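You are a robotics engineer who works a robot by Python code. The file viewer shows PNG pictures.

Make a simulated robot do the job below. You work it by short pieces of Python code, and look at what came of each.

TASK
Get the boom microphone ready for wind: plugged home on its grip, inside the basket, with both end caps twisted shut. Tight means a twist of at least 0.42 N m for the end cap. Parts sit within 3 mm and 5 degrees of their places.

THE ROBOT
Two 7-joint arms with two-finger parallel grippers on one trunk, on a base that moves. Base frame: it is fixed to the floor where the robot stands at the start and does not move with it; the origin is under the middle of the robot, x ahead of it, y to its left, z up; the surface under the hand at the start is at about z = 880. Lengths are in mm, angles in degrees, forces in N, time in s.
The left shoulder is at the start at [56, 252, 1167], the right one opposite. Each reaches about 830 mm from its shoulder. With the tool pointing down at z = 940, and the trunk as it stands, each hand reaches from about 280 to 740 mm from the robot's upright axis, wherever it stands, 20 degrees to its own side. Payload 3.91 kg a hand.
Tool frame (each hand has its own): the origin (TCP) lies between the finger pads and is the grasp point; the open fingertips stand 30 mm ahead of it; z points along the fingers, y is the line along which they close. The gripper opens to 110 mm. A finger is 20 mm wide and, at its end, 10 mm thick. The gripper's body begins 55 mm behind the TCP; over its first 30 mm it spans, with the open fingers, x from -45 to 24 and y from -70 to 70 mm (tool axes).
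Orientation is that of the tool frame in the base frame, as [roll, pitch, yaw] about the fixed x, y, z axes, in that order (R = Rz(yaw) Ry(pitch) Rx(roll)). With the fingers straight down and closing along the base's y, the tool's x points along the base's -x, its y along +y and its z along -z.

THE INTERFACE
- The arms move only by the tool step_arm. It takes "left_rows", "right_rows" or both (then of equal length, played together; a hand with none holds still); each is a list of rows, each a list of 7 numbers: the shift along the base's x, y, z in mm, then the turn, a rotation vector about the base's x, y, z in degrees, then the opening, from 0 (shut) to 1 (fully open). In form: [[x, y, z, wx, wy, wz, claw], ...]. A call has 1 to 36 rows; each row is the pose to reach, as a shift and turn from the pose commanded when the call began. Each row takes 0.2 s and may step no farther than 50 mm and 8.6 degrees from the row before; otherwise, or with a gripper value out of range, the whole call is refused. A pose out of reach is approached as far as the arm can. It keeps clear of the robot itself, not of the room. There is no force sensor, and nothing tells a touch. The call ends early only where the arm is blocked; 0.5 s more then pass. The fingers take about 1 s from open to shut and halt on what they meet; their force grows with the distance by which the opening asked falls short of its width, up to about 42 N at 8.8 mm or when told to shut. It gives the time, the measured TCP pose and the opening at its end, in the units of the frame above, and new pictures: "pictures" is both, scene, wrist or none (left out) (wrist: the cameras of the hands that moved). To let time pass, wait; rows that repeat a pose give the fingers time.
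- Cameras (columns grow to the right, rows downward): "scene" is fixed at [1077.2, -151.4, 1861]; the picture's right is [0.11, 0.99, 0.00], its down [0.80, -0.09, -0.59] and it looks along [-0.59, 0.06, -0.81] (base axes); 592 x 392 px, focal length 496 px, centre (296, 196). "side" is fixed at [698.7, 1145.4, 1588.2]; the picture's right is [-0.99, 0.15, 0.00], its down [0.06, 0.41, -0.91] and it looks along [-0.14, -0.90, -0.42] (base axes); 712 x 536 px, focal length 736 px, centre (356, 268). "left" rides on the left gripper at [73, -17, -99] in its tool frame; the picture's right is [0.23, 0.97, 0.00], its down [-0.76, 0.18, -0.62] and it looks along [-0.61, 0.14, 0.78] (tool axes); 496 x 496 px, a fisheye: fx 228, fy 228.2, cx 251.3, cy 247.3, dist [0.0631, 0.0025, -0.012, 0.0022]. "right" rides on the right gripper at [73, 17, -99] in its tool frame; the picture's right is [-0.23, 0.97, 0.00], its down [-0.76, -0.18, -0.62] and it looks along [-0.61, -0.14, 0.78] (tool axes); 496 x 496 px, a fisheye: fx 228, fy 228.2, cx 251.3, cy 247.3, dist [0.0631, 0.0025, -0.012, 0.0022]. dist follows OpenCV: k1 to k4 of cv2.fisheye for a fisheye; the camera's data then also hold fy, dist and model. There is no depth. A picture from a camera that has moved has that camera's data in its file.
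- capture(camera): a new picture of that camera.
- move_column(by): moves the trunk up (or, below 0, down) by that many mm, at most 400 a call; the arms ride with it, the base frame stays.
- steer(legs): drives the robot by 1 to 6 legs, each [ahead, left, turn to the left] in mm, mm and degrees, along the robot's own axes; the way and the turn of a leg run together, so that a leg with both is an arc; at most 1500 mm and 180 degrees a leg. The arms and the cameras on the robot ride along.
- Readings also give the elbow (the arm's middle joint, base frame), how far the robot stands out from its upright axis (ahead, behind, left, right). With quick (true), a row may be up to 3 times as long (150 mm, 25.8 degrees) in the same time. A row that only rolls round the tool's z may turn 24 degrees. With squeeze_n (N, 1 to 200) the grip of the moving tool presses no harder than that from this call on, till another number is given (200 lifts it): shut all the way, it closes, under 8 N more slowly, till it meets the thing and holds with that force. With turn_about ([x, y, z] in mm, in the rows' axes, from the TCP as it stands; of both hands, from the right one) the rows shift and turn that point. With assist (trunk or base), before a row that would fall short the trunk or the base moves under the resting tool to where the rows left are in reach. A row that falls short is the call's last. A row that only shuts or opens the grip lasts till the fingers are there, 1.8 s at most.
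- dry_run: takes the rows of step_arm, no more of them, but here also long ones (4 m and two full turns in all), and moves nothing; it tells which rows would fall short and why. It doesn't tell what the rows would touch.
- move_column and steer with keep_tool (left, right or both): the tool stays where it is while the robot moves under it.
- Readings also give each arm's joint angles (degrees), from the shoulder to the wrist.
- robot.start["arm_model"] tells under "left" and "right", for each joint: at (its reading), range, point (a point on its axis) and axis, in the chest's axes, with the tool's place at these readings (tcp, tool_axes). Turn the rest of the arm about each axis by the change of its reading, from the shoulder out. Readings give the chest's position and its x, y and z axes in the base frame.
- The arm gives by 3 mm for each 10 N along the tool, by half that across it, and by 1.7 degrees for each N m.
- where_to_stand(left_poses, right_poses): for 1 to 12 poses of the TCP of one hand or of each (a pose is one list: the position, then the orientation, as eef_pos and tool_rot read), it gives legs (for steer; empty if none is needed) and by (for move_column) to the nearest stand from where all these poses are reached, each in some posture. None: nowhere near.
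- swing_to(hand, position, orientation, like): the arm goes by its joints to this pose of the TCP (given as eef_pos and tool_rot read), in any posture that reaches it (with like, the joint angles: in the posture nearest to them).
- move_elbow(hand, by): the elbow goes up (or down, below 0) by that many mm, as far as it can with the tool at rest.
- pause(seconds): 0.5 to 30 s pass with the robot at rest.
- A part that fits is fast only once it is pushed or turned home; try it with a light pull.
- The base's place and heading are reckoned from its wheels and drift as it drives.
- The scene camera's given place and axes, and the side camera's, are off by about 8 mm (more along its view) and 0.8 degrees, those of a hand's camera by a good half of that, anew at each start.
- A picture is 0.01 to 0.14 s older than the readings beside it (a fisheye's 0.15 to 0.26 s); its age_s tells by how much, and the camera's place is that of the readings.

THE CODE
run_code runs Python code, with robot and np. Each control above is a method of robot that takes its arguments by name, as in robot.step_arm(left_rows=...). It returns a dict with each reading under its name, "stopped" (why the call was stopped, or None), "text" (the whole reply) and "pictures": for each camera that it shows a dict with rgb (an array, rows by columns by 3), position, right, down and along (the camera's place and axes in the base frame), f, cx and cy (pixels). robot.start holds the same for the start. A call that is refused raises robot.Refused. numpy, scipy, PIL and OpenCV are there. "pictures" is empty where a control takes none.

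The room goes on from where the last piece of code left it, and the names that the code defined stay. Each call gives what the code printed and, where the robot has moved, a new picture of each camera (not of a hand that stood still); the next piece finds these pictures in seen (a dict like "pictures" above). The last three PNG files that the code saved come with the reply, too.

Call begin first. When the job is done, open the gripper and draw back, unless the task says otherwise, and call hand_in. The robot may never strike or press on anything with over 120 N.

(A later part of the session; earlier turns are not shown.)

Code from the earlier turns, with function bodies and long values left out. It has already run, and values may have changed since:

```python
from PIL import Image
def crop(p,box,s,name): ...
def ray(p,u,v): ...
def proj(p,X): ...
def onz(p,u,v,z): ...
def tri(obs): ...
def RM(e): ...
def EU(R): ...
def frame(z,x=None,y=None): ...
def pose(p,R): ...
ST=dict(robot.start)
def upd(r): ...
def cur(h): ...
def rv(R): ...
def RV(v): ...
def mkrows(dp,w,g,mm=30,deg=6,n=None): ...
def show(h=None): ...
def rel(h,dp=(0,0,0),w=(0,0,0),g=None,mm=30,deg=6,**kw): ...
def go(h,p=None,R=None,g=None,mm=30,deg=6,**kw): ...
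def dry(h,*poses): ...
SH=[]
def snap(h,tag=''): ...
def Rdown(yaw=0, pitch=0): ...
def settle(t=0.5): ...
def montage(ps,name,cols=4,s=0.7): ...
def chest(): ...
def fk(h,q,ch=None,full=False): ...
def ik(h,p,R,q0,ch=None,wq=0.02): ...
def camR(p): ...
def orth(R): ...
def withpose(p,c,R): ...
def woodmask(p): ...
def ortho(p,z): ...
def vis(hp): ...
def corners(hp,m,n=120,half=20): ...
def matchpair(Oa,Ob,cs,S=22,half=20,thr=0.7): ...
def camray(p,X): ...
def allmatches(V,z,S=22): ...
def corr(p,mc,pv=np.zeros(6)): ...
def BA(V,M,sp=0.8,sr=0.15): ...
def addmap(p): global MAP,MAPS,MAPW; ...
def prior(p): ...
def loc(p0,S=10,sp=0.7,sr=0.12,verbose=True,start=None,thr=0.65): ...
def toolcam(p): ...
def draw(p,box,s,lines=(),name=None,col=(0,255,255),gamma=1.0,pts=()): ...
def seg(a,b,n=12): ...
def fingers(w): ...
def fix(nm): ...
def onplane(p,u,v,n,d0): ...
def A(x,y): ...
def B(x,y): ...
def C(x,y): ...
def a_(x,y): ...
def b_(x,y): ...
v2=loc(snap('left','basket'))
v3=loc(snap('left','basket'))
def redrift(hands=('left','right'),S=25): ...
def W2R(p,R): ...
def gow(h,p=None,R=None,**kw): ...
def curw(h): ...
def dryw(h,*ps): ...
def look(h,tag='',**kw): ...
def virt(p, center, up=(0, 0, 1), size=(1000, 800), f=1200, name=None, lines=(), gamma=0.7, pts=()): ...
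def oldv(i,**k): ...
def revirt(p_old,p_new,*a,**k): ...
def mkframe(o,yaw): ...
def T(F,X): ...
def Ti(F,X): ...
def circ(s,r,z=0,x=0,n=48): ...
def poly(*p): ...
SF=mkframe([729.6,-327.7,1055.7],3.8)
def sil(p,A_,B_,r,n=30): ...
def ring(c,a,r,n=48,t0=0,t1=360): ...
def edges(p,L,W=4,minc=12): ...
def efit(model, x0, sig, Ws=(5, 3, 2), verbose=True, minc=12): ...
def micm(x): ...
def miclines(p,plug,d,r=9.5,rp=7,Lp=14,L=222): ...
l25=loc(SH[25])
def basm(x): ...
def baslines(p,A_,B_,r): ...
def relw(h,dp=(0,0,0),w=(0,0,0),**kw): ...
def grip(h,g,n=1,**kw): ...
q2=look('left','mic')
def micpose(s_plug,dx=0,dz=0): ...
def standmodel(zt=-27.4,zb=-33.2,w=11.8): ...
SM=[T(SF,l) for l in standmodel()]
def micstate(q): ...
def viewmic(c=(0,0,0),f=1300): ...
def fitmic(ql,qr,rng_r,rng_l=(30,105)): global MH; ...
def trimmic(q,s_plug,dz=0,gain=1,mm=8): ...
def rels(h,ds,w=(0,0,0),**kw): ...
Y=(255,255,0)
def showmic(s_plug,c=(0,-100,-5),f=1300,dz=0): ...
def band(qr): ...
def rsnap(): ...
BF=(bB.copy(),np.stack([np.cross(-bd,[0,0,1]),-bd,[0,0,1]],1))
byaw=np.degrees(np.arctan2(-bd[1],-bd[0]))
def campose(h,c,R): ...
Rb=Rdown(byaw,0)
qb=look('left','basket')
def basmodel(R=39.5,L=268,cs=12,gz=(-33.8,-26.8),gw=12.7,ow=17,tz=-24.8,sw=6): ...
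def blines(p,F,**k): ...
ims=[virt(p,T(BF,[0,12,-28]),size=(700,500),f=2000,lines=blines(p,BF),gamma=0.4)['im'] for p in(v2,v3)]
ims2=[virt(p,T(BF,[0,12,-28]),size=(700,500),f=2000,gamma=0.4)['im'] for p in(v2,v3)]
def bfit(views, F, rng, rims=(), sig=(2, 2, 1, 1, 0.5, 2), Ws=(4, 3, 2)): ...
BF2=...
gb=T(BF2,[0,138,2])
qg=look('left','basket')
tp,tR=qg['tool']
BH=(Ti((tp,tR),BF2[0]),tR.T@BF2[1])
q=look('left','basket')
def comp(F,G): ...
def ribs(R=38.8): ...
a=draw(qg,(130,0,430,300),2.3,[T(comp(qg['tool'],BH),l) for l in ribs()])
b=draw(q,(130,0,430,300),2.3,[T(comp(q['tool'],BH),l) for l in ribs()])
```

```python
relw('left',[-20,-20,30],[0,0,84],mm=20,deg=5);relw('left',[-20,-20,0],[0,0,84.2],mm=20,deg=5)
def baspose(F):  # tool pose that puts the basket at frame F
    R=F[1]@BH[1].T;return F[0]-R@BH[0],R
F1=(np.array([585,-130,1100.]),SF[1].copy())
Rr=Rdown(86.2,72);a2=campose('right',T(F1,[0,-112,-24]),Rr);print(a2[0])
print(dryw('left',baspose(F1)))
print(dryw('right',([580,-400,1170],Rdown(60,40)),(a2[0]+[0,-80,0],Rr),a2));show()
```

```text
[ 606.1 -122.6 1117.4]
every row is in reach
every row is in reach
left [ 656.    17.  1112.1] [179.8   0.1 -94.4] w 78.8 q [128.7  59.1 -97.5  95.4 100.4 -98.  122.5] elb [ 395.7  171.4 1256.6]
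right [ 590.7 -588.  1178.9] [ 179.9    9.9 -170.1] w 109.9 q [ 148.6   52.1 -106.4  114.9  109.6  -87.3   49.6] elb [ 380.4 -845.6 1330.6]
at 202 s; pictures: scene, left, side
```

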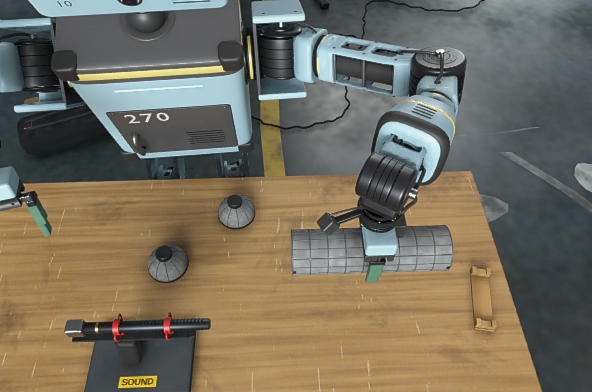

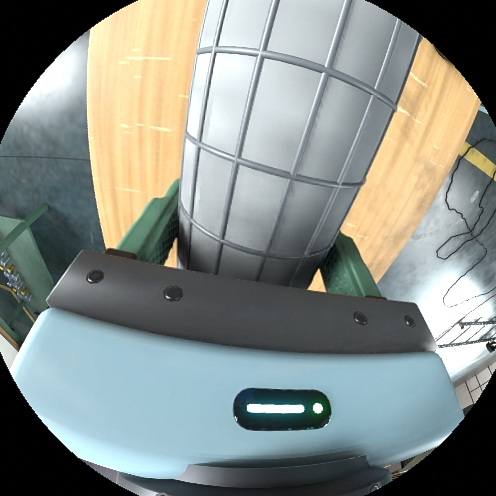

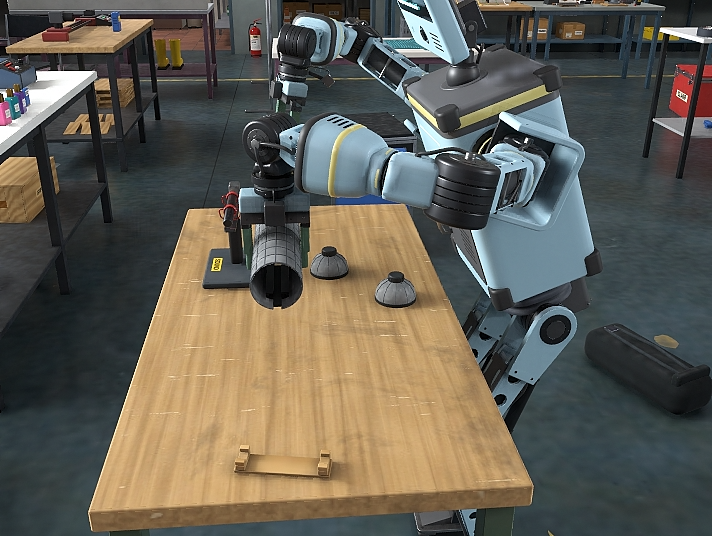

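```python
gow('left',*baspose(F1),mm=25)
a2=campose('right',T(F1,[0,-160,-26]),Rr);print(a2[0])
gow('right',[580,-400,1170],Rdown(60,40),mm=35,deg=7);gow('right',a2[0]+[0,-60,0],Rr,mm=30);gow('right',*a2,mm=15)
ql=look('left','basket');qr=loc(snap('right','basket'));Fb=comp(ql['tool'],BH)
a=virt(qr,T(Fb,[0,0,0]),size=(700,700),f=1250,lines=blines(qr,Fb),gamma=0.5)['im'];b=virt(qr,T(Fb,[0,0,0]),size=(700,700),f=1250,gamma=0.5)['im']
Image.fromarray(np.hstack([a,b])).save('a.png')
a=virt(qr,T(Fb,[0,12,-30]),size=(1300,450),f=4000,lines=blines(qr,Fb),gamma=0.4)['im'];b=virt(qr,T(Fb,[0,12,-30]),size=(1300,450),f=4000,gamma=0.4)['im']
Image.fromarray(np.vstack([a,b])).save('b.png')
```

```text
[ 602.9 -170.5 1115.4]
loc 79 left n 46 d [ 1.4 -0.9 -1.   0.  -0.2  0. ] med 0.12
loc 80 right n 22 d [ 1.1 -1.3  0.  -0.1 -0.1 -0.2] med 0.09
at 209 s; pictures: scene, right, left, side, a.png, b.png
```

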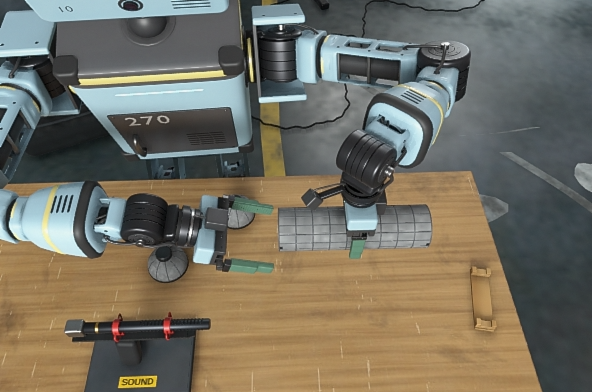

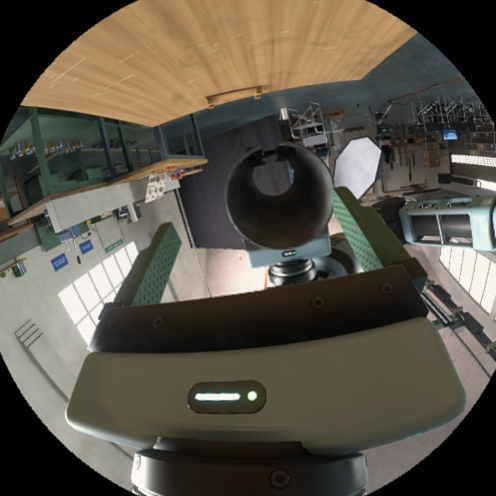

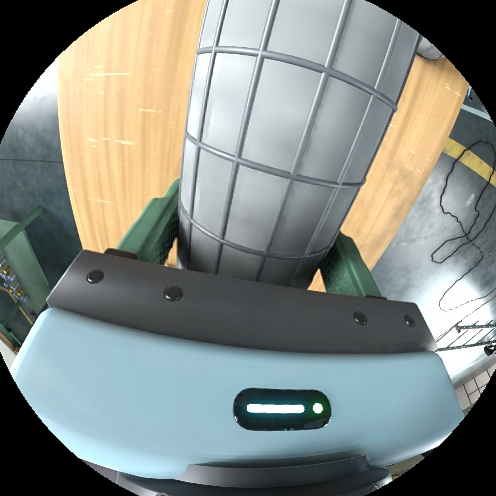

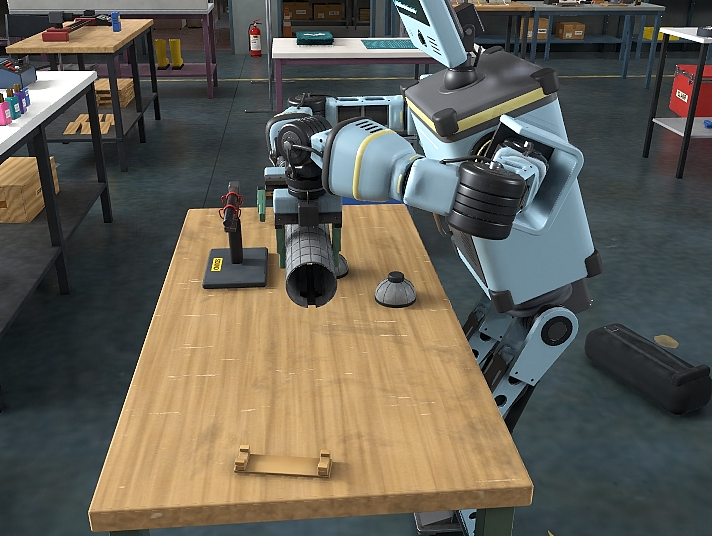

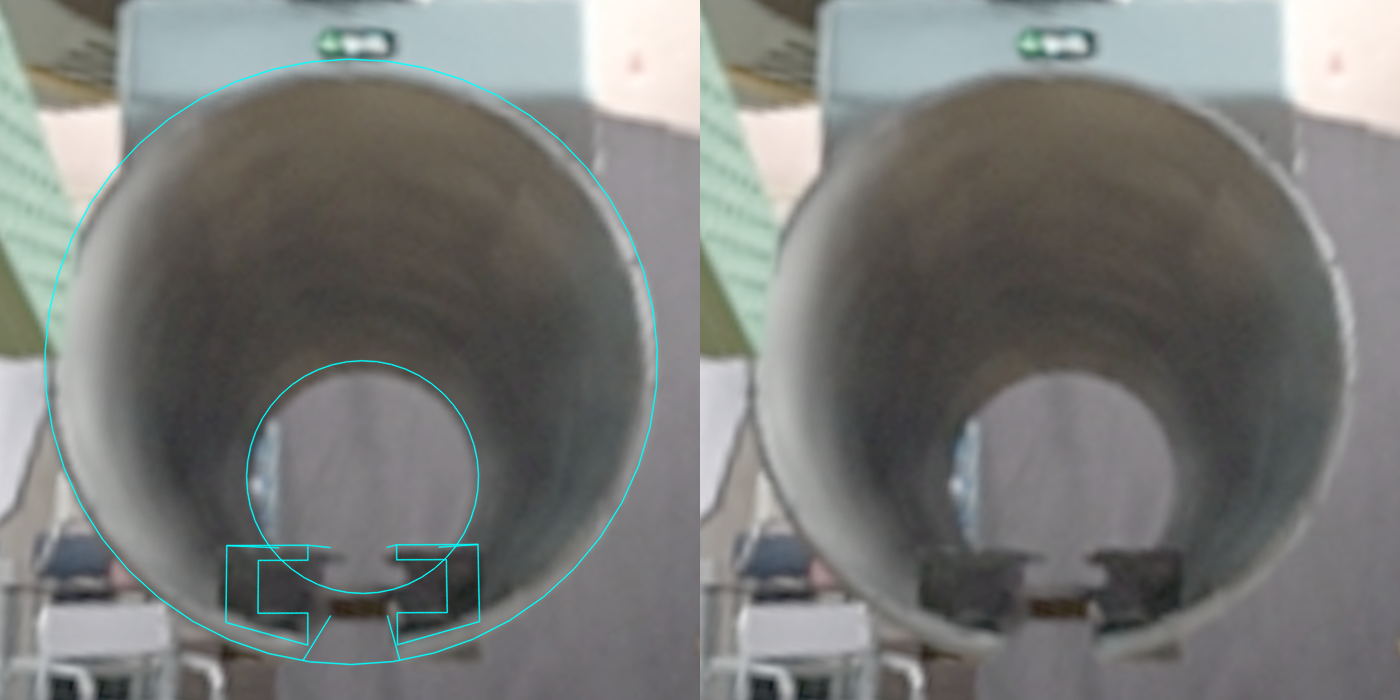

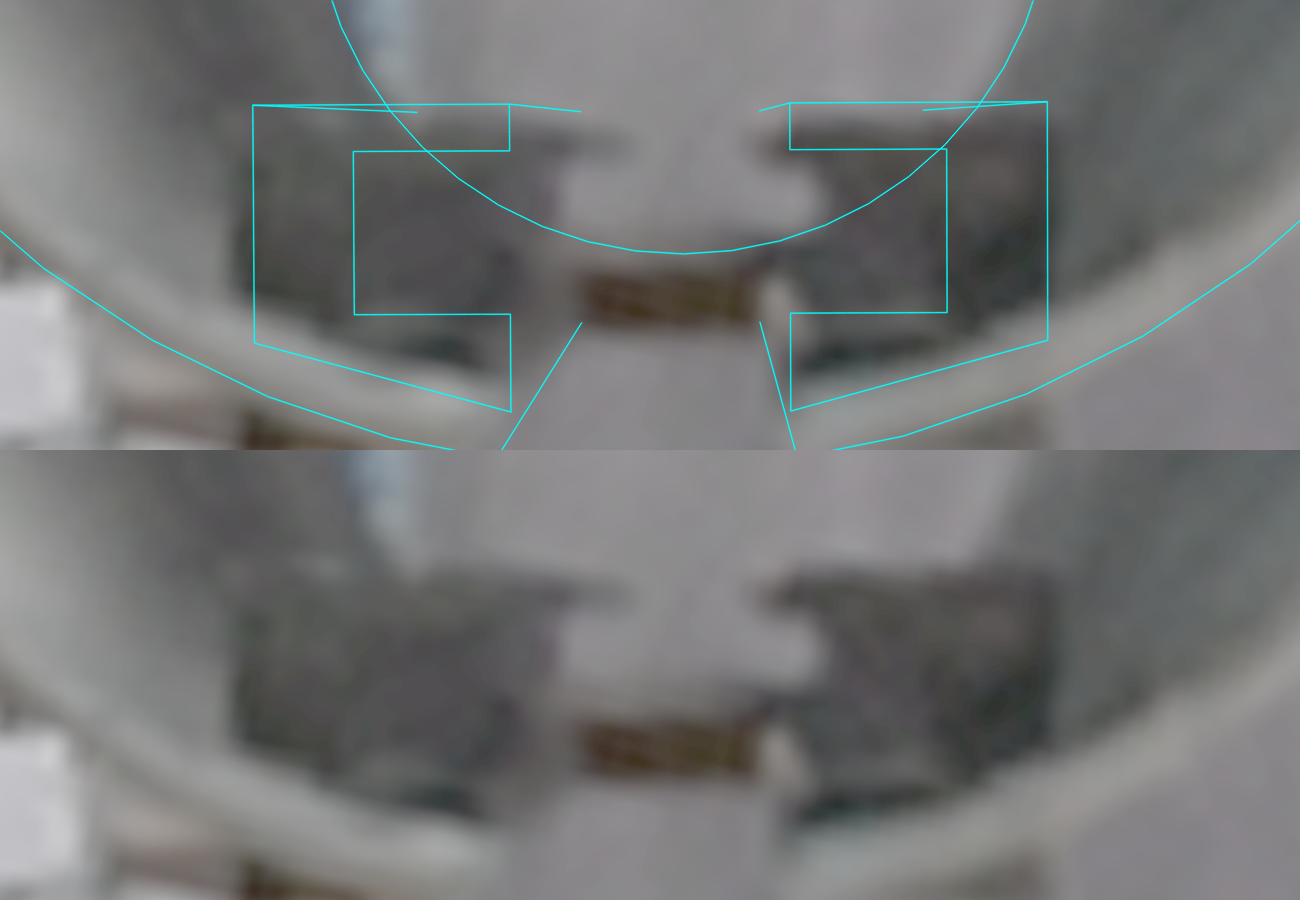

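```python
BH=(BH[0]+BH[1]@np.array([0.1,0,-0.4]),BH[1]@RV([-0.15,0,0]))
gow('right',a2[0]+[0,-90,10],Rr,mm=25)
gow('right',[580,-380,1130],Rdown(50,55),mm=30,deg=7)
def SFat(s,dx=0,dz=0.5): return T(SF,[dx,s,dz]),SF[1].copy()
gow('left',*baspose(SFat(130,0,15)),mm=25);gow('left',*baspose(SFat(95)),mm=12)
Rv=Rdown(28,62);av=campose('right',T(SF,[-165,-60,-10]),Rv);print(av[0],Ti(SF,av[0]))
for sg in(-1,1): print(Ti(SF,T(av,[0,sg*60,30])))
print(dryw('right',av))
```

```text
[ 682.1 -335.6 1065.5] [-46.9 -11.    9.8]
[  7.2 -48.   -4.3]
[-56.   53.9  -4.3]
every row is in reach
at 215 s; pictures: scene, right, left, side
```

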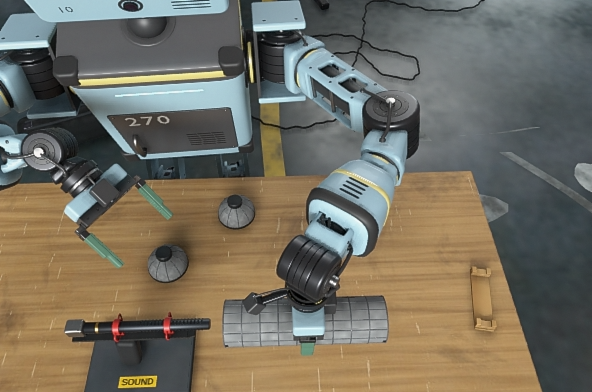

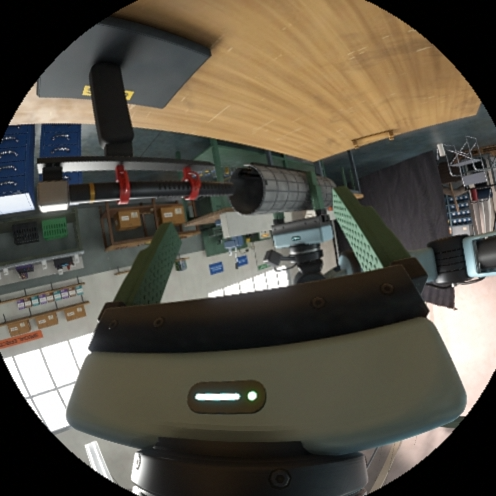

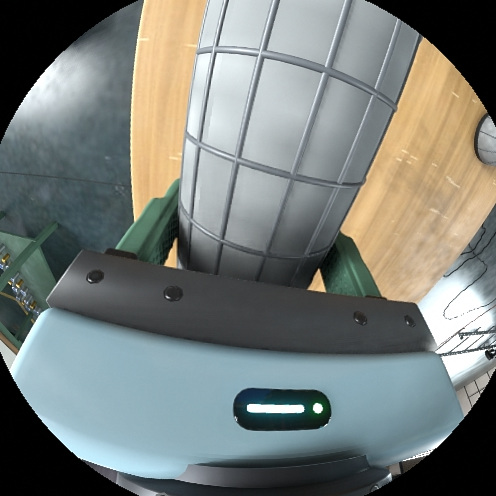

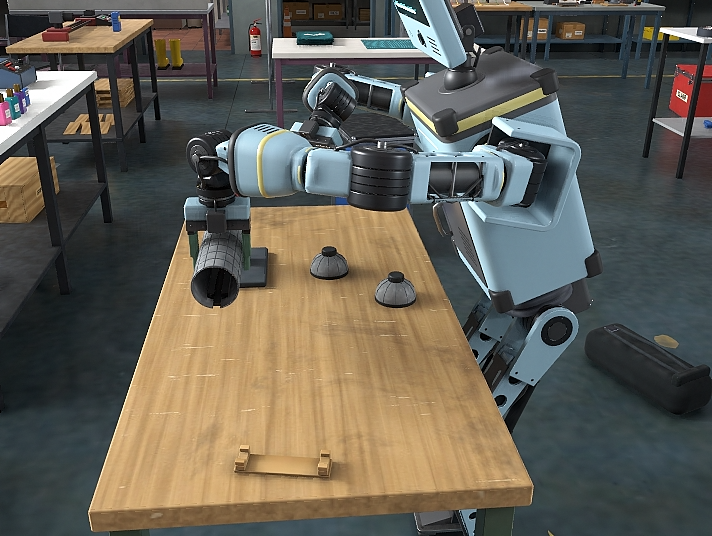

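```python
def handpts(F,w=110):
    P_=[[sx*10,sg*(w/2+t),z] for sx in(-1,1) for sg in(-1,1) for t,z in((0,30),(10,30),(20,-10),(0,-55))]
    P_+=[[x,y,z] for x in(-45,24) for y in(-70,70) for z in(-55,-85)]+[[95,0,-120],[95,0,-80]]
    return T(F,P_)
Rv=Rdown(63,84);av=campose('right',T(SF,[-72,-120,-14]),Rv);print(av[0],Ti(SF,av[0]));print(Ti(SF,handpts(av)))
print(dryw('right',(av[0]+[-50,-20,30],Rv),av))
```

```text
[ 717.9 -354.4 1107.3] [ -9.9 -27.4  51.6]
[[  52.8  -20.7   58.4]
 [  62.   -24.6   58.4]
 [  55.5  -65.1   62.6]
 [  19.5  -98.4   67.3]
 [ -48.3   22.7   58.4]
 [ -57.5   26.6   58.4]
 [ -82.4   -6.    62.6]
 [ -81.6  -55.    67.3]
 [  52.   -22.6   38.5]
 [  61.2  -26.5   38.5]
 [  54.7  -67.    42.7]
 [  18.7 -100.3   47.4]
 [ -49.1   20.7   38.5]
 [ -58.3   24.7   38.5]
 [ -83.2   -7.9   42.7]
 [ -82.4  -57.    47.4]
 [  34.7 -100.9  102.1]
 [  23.  -128.3  105.2]
 [ -93.9  -45.8  102.1]
 [-105.7  -73.2  105.2]
 [  31.9 -107.6   33.5]
 [  20.1 -135.    36.6]
 [ -96.8  -52.4   33.5]
 [-108.5  -79.8   36.6]
 [ -60.8 -146.2  -30.3]
 [ -45.2 -109.6  -34.5]]
every row is in reach
at 215 s; pictures: scene, side
```

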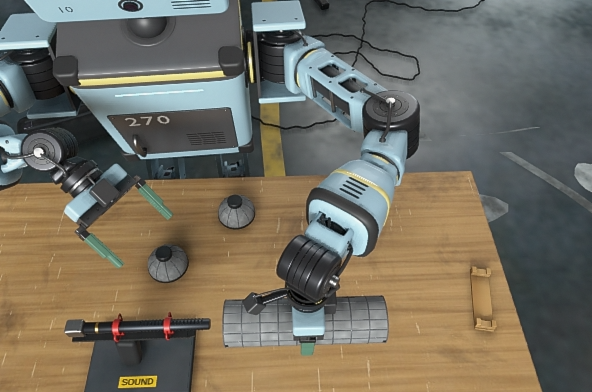

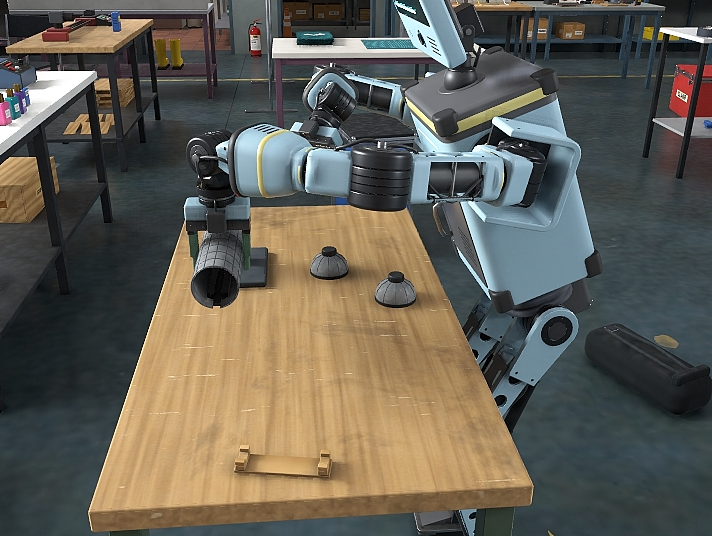

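```python
av=campose('right',T(SF,[-88,-120,-12]),Rv)
gow('right',av[0]+[-70,-30,35],Rv,mm=30,deg=6);gow('right',*av,mm=15)
def bstate(q):
    F=comp(q['tool'],BH);print('rim',Ti(SF,F[0]),'rot',np.round(rv(SF[1].T@F[1]),2).tolist(),'mid',Ti(SF,T(F,[0,138,0])));return F
def btrim(q,s,dx=0,dz=0.5,mm=6,w=(0,0,0)):
    F=SFat(s,dx,dz);p,R=baspose((F[0],F[1]@RV(w)));tp,tR=q['tool'];return relw('left',p-tp,rv(R@tR.T),mm=mm)
ql=look('left','basket');bstate(ql);btrim(ql,47)
ql=look('left','basket');Fb=bstate(ql);qr=loc(snap('right','basket'))
def blines(p,F): return [T(F,l) for l in basmodel(R=38.5,gz=(-34.3,-27.2),tz=-25.2,ow=17.3)]+sil(p,T(F,[0,0,0]),T(F,[0,268,0]),38.5)
def viewb(qr,Fb,c,f=1600,name='a.png'):
    a=virt(qr,T(SF,c),size=(700,700),f=f,lines=SM+[(l,Y) for l in blines(qr,Fb)],gamma=0.5)['im'];b=virt(qr,T(SF,c),size=(700,700),f=f,gamma=0.5)['im']
    Image.fromarray(np.hstack([a,b])).save(name)
viewb(qr,Fb,[0,45,-5],1500);viewb(qr,Fb,[0,45,-28],3000,'b.png')
```

```text
loc 81 left n 61 d [-0.   0.2  0.6  0.  -0.1  0. ] med 0.09
rim [-0.1 94.4  1. ] rot [-0.24, -0.48, -0.06] mid [  0.1 232.4   0.4]
loc 82 left n 57 d [-0.2  0.4 -0.2 -0.1 -0.2  0.1] med 0.08
rim [-0.6 48.  -0.3] rot [-0.22, 0.07, -0.04] mid [ -0.4 186.   -0.8]
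loc 83 right n 2 d [0. 0. 0. 0. 0. 0.] med 0
at 221 s; pictures: scene, right, left, side, a.png, b.png
```

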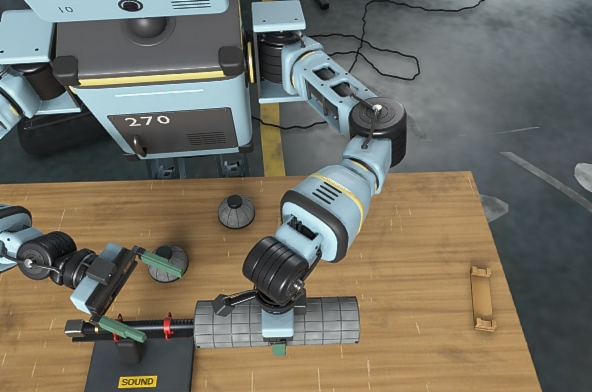

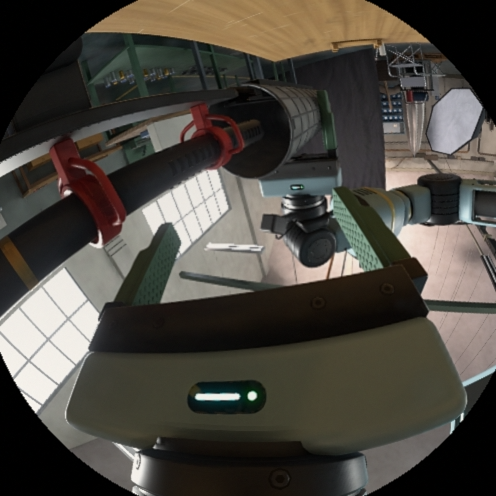

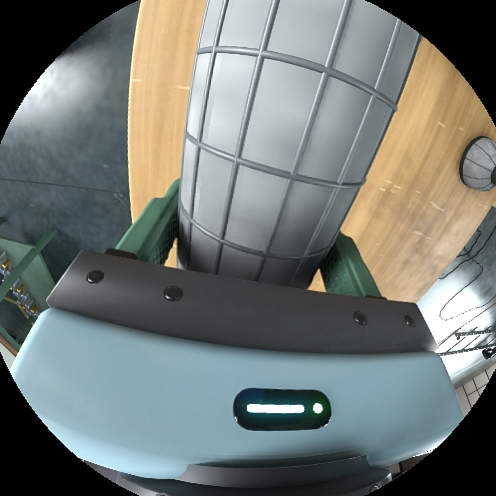

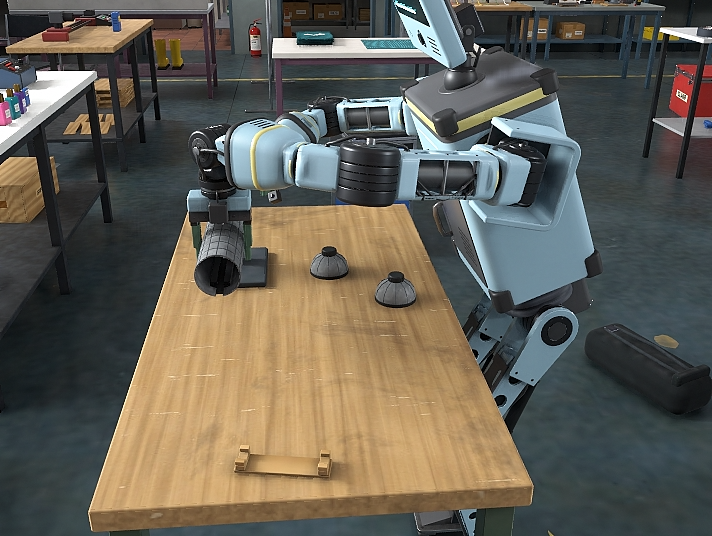

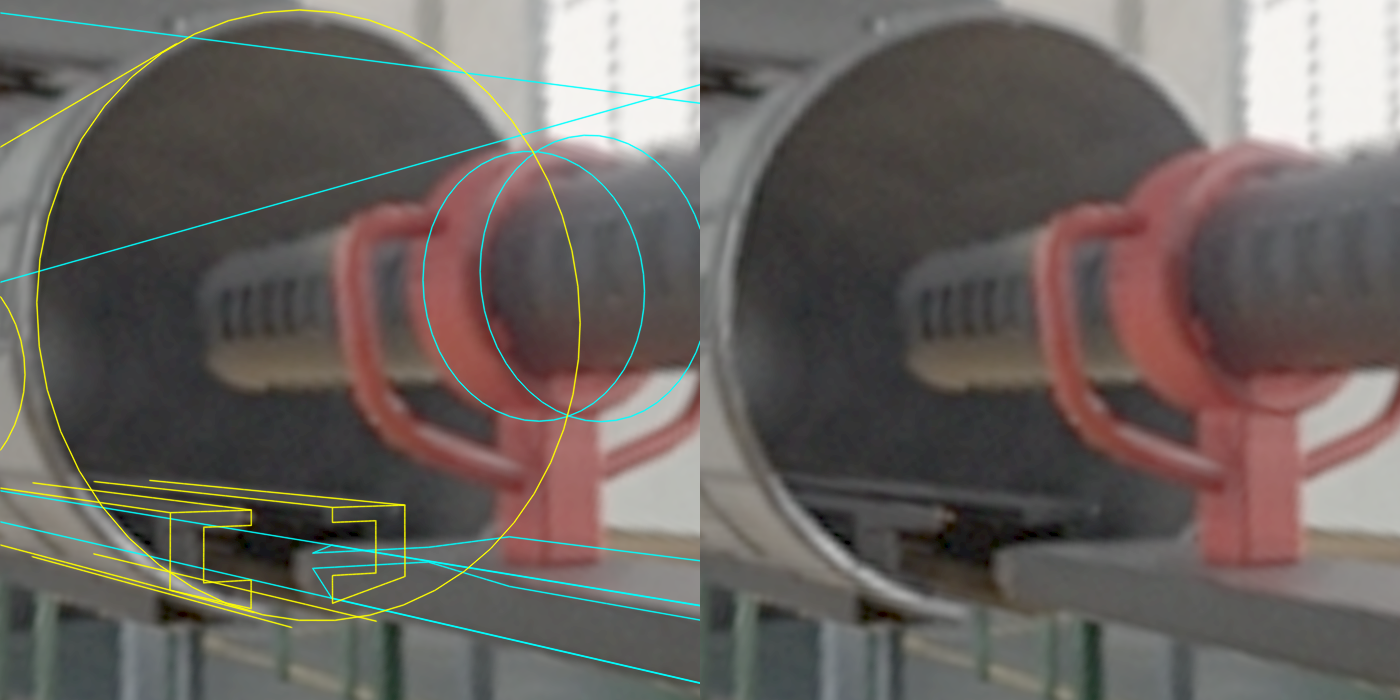

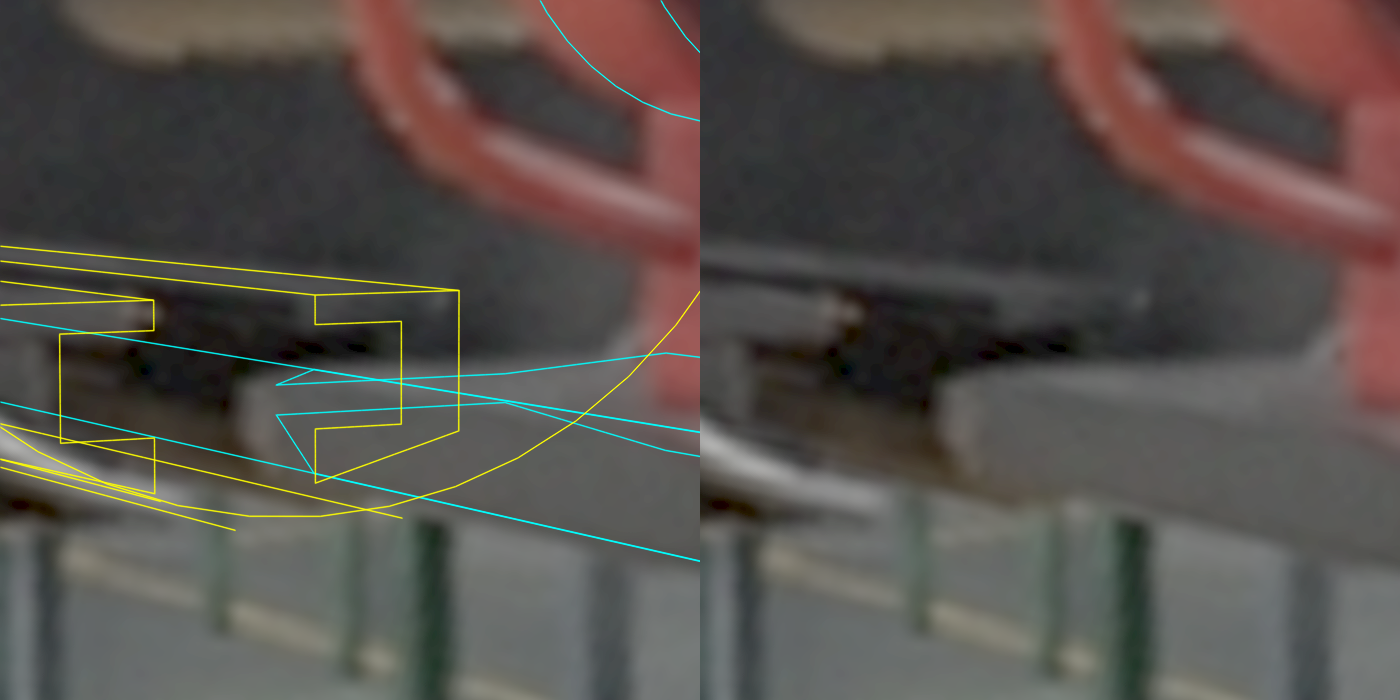

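```python
rels('left',[0,-14,0.8],[0.2,0,0],mm=3)
ql=look('left','basket');Fb=bstate(ql)
rels('left',[0,-14,0],mm=2)
ql=look('left','basket');Fb=bstate(ql)
rels('left',[0,-14,0],mm=2)
ql=look('left','basket');Fb=bstate(ql);qr=loc(snap('right','basket'))
viewb(qr,Fb,[0,10,-10],1100)
draw(ql,(130,0,430,300),2.3,[T(Fb,l) for l in ribs()],name='b.png');
```

```text
loc 84 left n 64 d [ 0.3  0.4  0.9  0.  -0.2  0. ] med 0.12
rim [-0.7 35.1  0.1] rot [0.31, -0.02, -0.05] mid [ -0.6 173.1   0.9]
loc 85 left n 57 d [ 0.4  0.5  0.5  0.  -0.2  0. ] med 0.11
rim [-1.2 20.1 -0. ] rot [0.29, -0.05, -0.05] mid [ -1.1 158.1   0.7]
loc 86 left n 55 d [-0.   0.3  0.8  0.  -0.2  0. ] med 0.11
rim [-0.6  6.2  0.1] rot [0.19, -0.12, 0.2] mid [ -1.1 144.2   0.5]
loc 87 right n 1 d [0. 0. 0. 0. 0. 0.] med 0
at 228 s; pictures: scene, left, side, a.png, b.png
```

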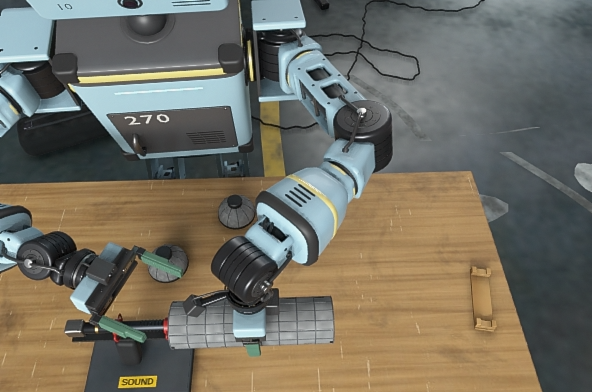

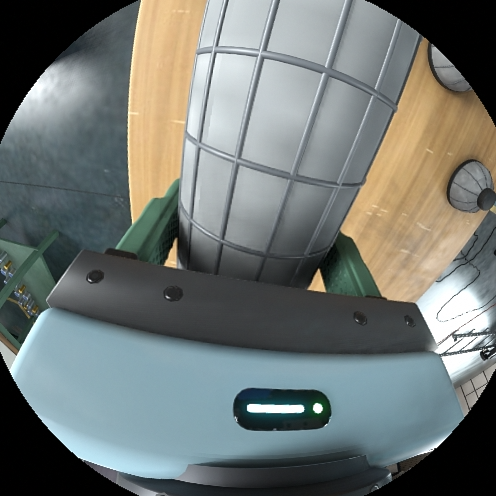

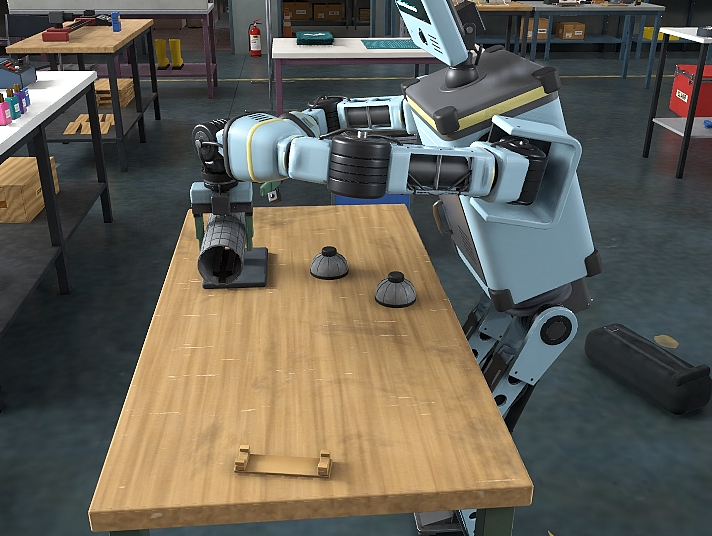

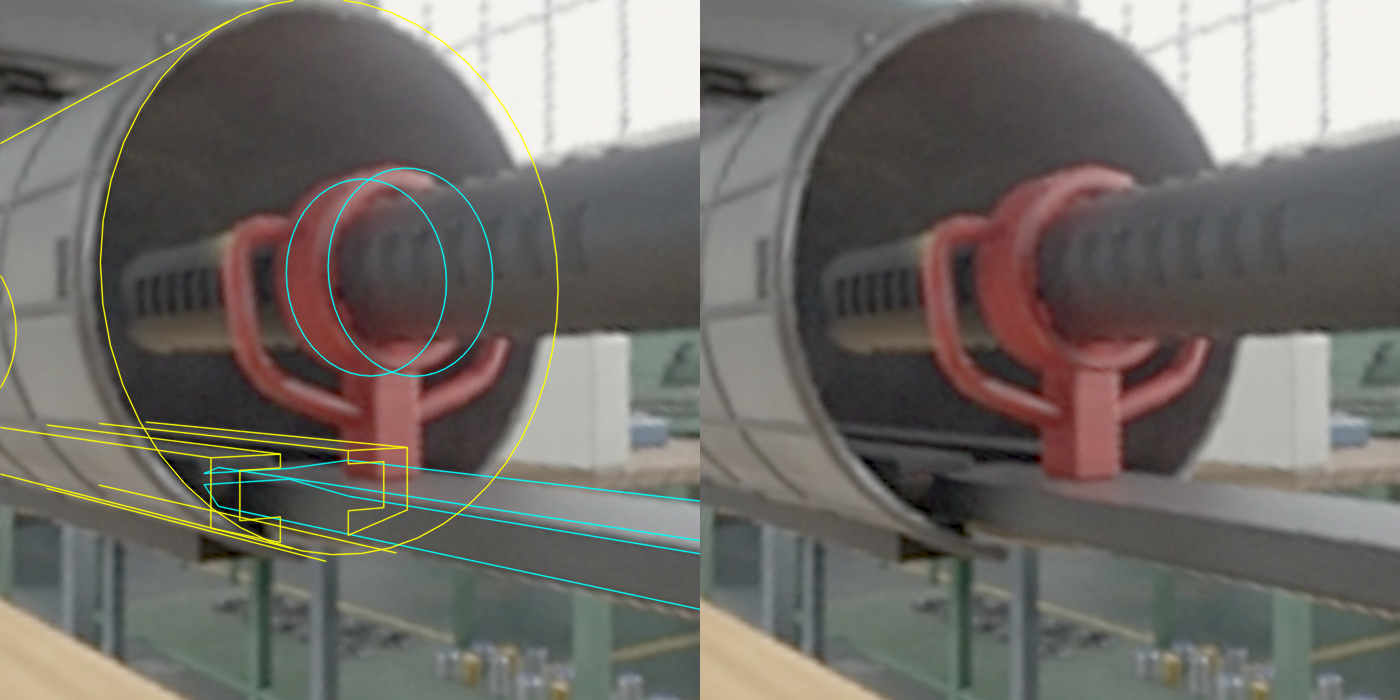

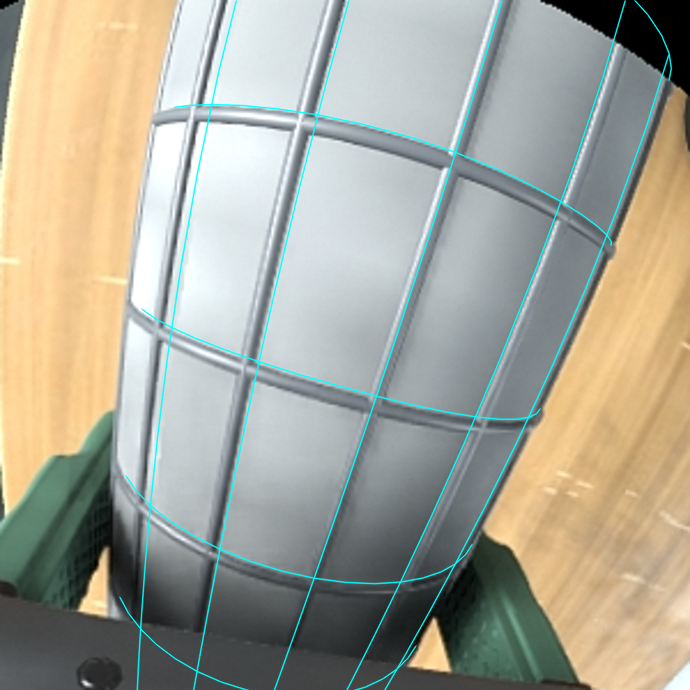

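```python
rels('right',[-70,-30,35],mm=20);gow('right',[590,-470,1100],Rdown(20,62),mm=25,deg=6);gow('right',[610,-480,1060],Rdown(-4,58),mm=20)
def slide(ds,mm=4,extra=(0,0,0)):
    global ql,Fb
    s0=Ti(SF,Fb[0])[1];r=rels('left',np.array([0,-ds,0])+extra,mm=mm)
    ql=look('left','basket',verbose=False);Fb=bstate(ql);lag=Ti(SF,Fb[0])[1]-(s0-ds);print('   lag',round(lag,1),'n',ql['n'])
    return lag<2.0 and not r['stopped']
ql=look('left','basket');Fb=bstate(ql)
for ds in(25,25,22,16,20):
    if not slide(ds): break
qr=loc(snap('right','basket'))
virt(qr,T(SF,[0,-110,-10]),size=(1400,700),f=1200,lines=SM+[(l,Y) for l in blines(qr,Fb)],gamma=0.6,name='a.png');
```

```text
loc 88 left n 55 d [-0.   0.4  0.7  0.  -0.2  0. ] med 0.09
rim [-0.6  6.5 -0.1] rot [0.25, -0.1, 0.22] mid [ -1.1 144.4   0.5]
rim [ -0.3 -18.5  -0.3] rot [0.28, -0.05, -0.06] mid [ -0.1 119.5   0.4]
   lag 0.1 n 49
rim [ -0.3 -43.8  -0.2] rot [0.36, 0.0, -0.03] mid [-0.3 94.2  0.7]
   lag -0.3 n 46
rim [ -0.5 -66.1  -0.1] rot [0.4, 0.0, -0.04] mid [-0.3 71.9  0.8]
   lag -0.3 n 34
rim [ -0.4 -81.8   0.1] rot [0.38, 0.0, -0.05] mid [-0.3 56.2  1. ]
   lag 0.3 n 37
rim [   0.2 -101.3   -0.2] rot [0.51, 0.06, -0.12] mid [ 0.5 36.7  1.1]
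   lag 0.4 n 32
loc 94 right n 1 d [0. 0. 0. 0. 0. 0.] med 0
at 242 s; pictures: scene, right, left, side, a.png
```

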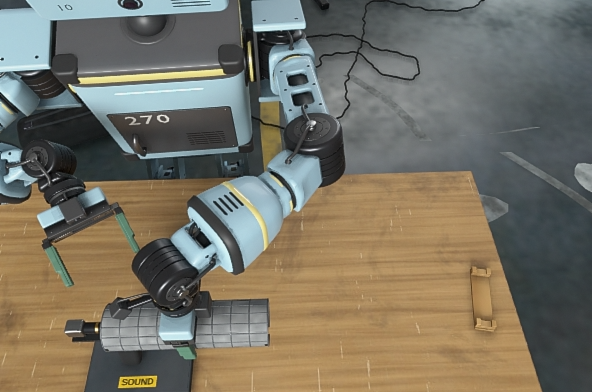

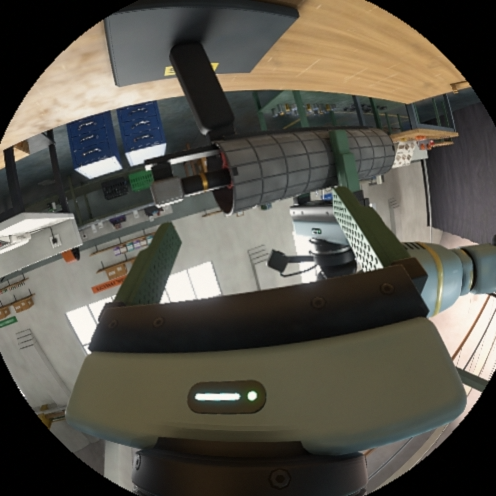

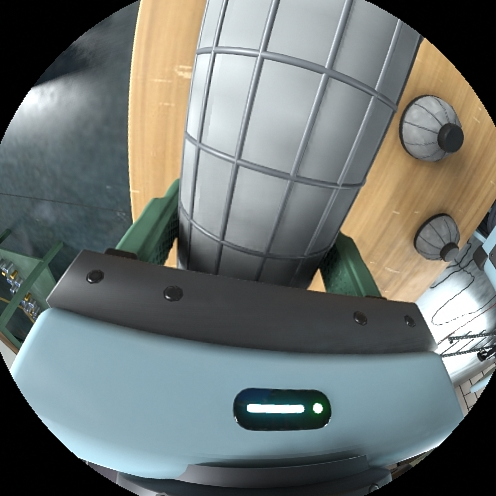

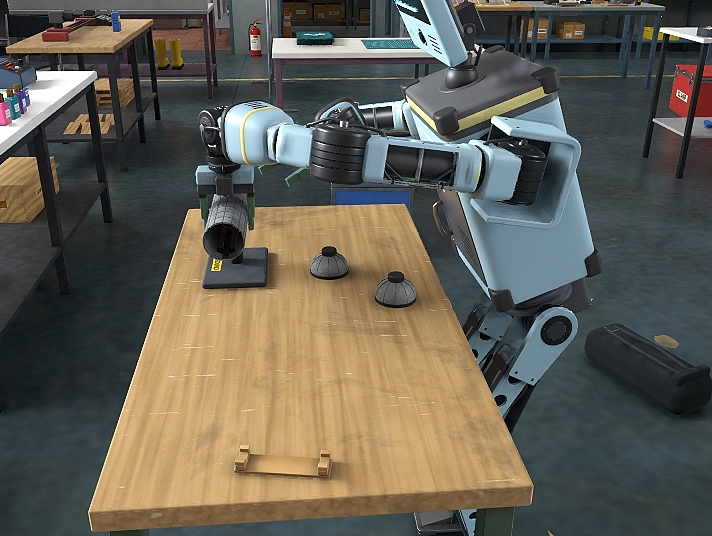

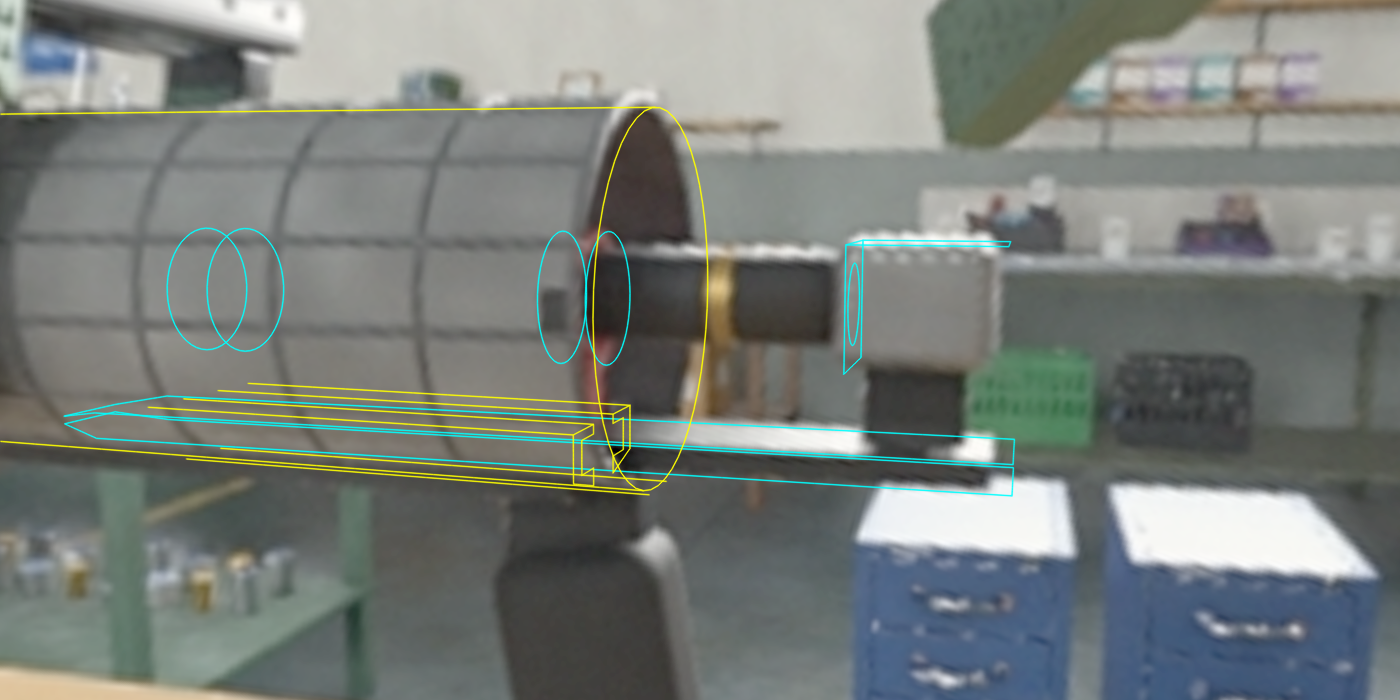

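```python
show();print(Ti(SF,handpts(curw('right')))[:16].max(0))
for ds in(25,25,18):
    if not slide(ds): break
qr=loc(snap('right','basket'))
virt(qr,T(SF,[0,-140,-10]),size=(1400,700),f=1200,lines=SM+[(l,Y) for l in blines(qr,Fb)],gamma=0.6,name='a.png');
```

```text
left [ 736.2 -302.5 1058. ] [179.6   0.4 -94.6] w 78.8 q [120.8   9.9 -97.4  65.  101.5 -89.7 140.4] elb [ 536.1  -68.6 1247.2]
right [ 609.6 -457.6 1105.4] [ 175.3   66.5 -158. ] w 109.9 q [ 90.   50.4 -71.  143.7  24.8 -71.1  69. ] elb [ 423.7 -836.1 1118.6]
[-53.8 -56.1  82.5]
rim [  -0.5 -126.1    0.1] rot [0.41, -0.02, -0.05] mid [-0.4 11.9  1.1]
   lag 0.2 n 39
rim [  -0.5 -151.4   -0.6] rot [0.4, -0.01, -0.05] mid [ -0.3 -13.4   0.4]
   lag -0.3 n 43
rim [  -0.7 -169.    -0.7] rot [0.46, -0.2, -0.06] mid [ -0.6 -31.    0.4]
   lag 0.4 n 50
loc 98 right n 1 d [0. 0. 0. 0. 0. 0.] med 0
at 249 s; pictures: scene, left, side, a.png
```

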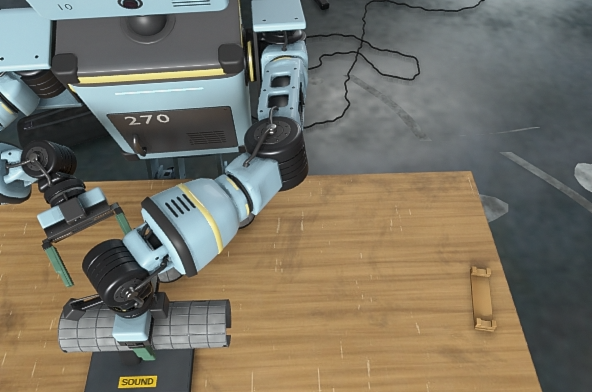

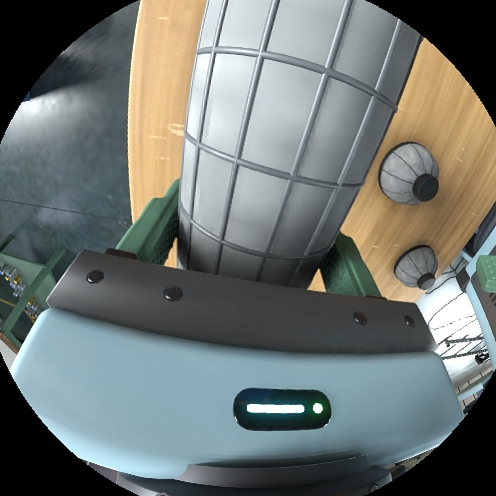

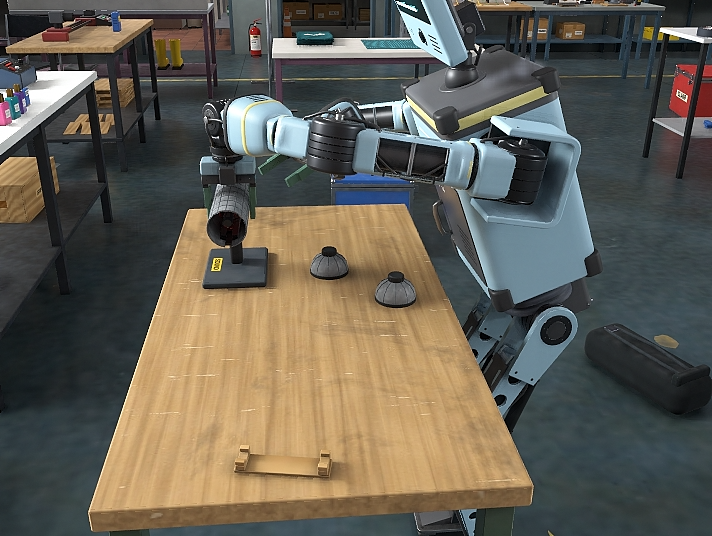

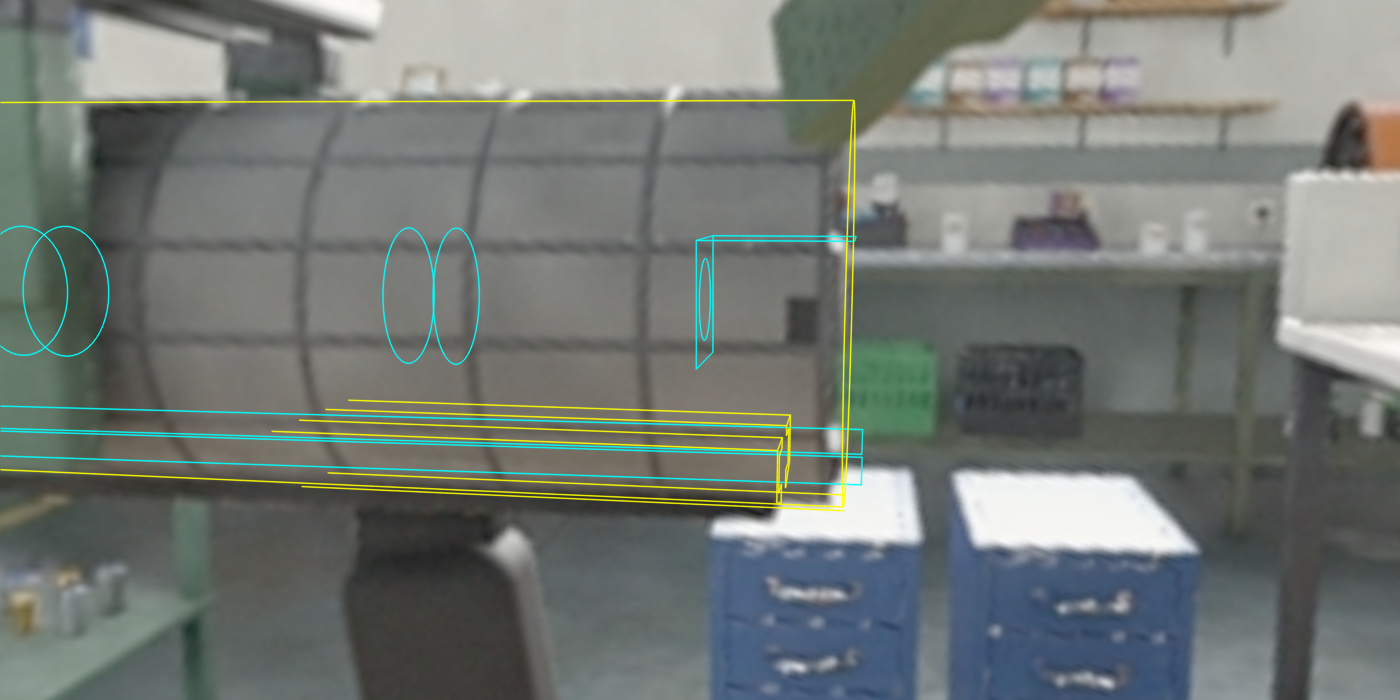

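```python
def upd(r):
    for k,v in r.items():
        if k not in('pictures','text'): ST[k]=v
    if r.get('stopped'): print('STOPPED:',r['stopped'])
    for l in r.get('text','').split('\n'):
        if 'short' in l: print('NOTE',l)
    return r
scmd=Ti(SF,Fb[0])[1]
for ds in(4,3,3,2,2,2,2,2,2,2):
    r=rels('left',[0,-ds,0],mm=1.0);scmd-=ds
    ql=look('left','basket',verbose=False);Fb=comp(ql['tool'],BH);s_=Ti(SF,Fb[0]);print(round(scmd,1),s_,'lag',round(s_[1]-scmd,1),np.round(rv(SF[1].T@Fb[1]),2).tolist())
    if s_[1]-scmd>3.2 or r['stopped']: break
qr=loc(snap('right','basket'))
virt(qr,T(SF,[0,-140,-10]),size=(1400,700),f=1200,lines=SM+[(l,Y) for l in blines(qr,Fb)],gamma=0.6,name='a.png');
draw(ql,(130,0,430,300),2.3,[T(Fb,l) for l in ribs()],name='b.png');
```

```text
-173.0 [  -0.7 -173.5   -0.5] lag -0.5 [0.45, -0.15, -0.07]
-176.0 [  -0.6 -176.1   -0.4] lag -0.0 [0.52, -0.15, -0.07]
-179.0 [  -0.7 -179.2   -0. ] lag -0.1 [0.47, -0.15, -0.07]
-181.0 [  -0.6 -181.2    0. ] lag -0.1 [0.47, -0.13, -0.07]
-183.0 [  -0.5 -182.4   -0. ] lag 0.6 [0.42, 0.02, -0.15]
-185.0 [  -0.3 -185.     0.1] lag 0.0 [0.41, -0.0, -0.18]
-187.0 [  -0.5 -185.4    0. ] lag 1.6 [0.41, -0.1, -0.07]
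-189.0 [  -0.6 -186.3   -0. ] lag 2.7 [0.48, -0.14, -0.09]
-191.0 [  -0.7 -186.5   -0.8] lag 4.5 [0.69, -0.12, -0.09]
loc 108 right n 3 d [0. 0. 0. 0. 0. 0.] med 0
at 260 s; pictures: scene, left, side, a.png, b.png
```

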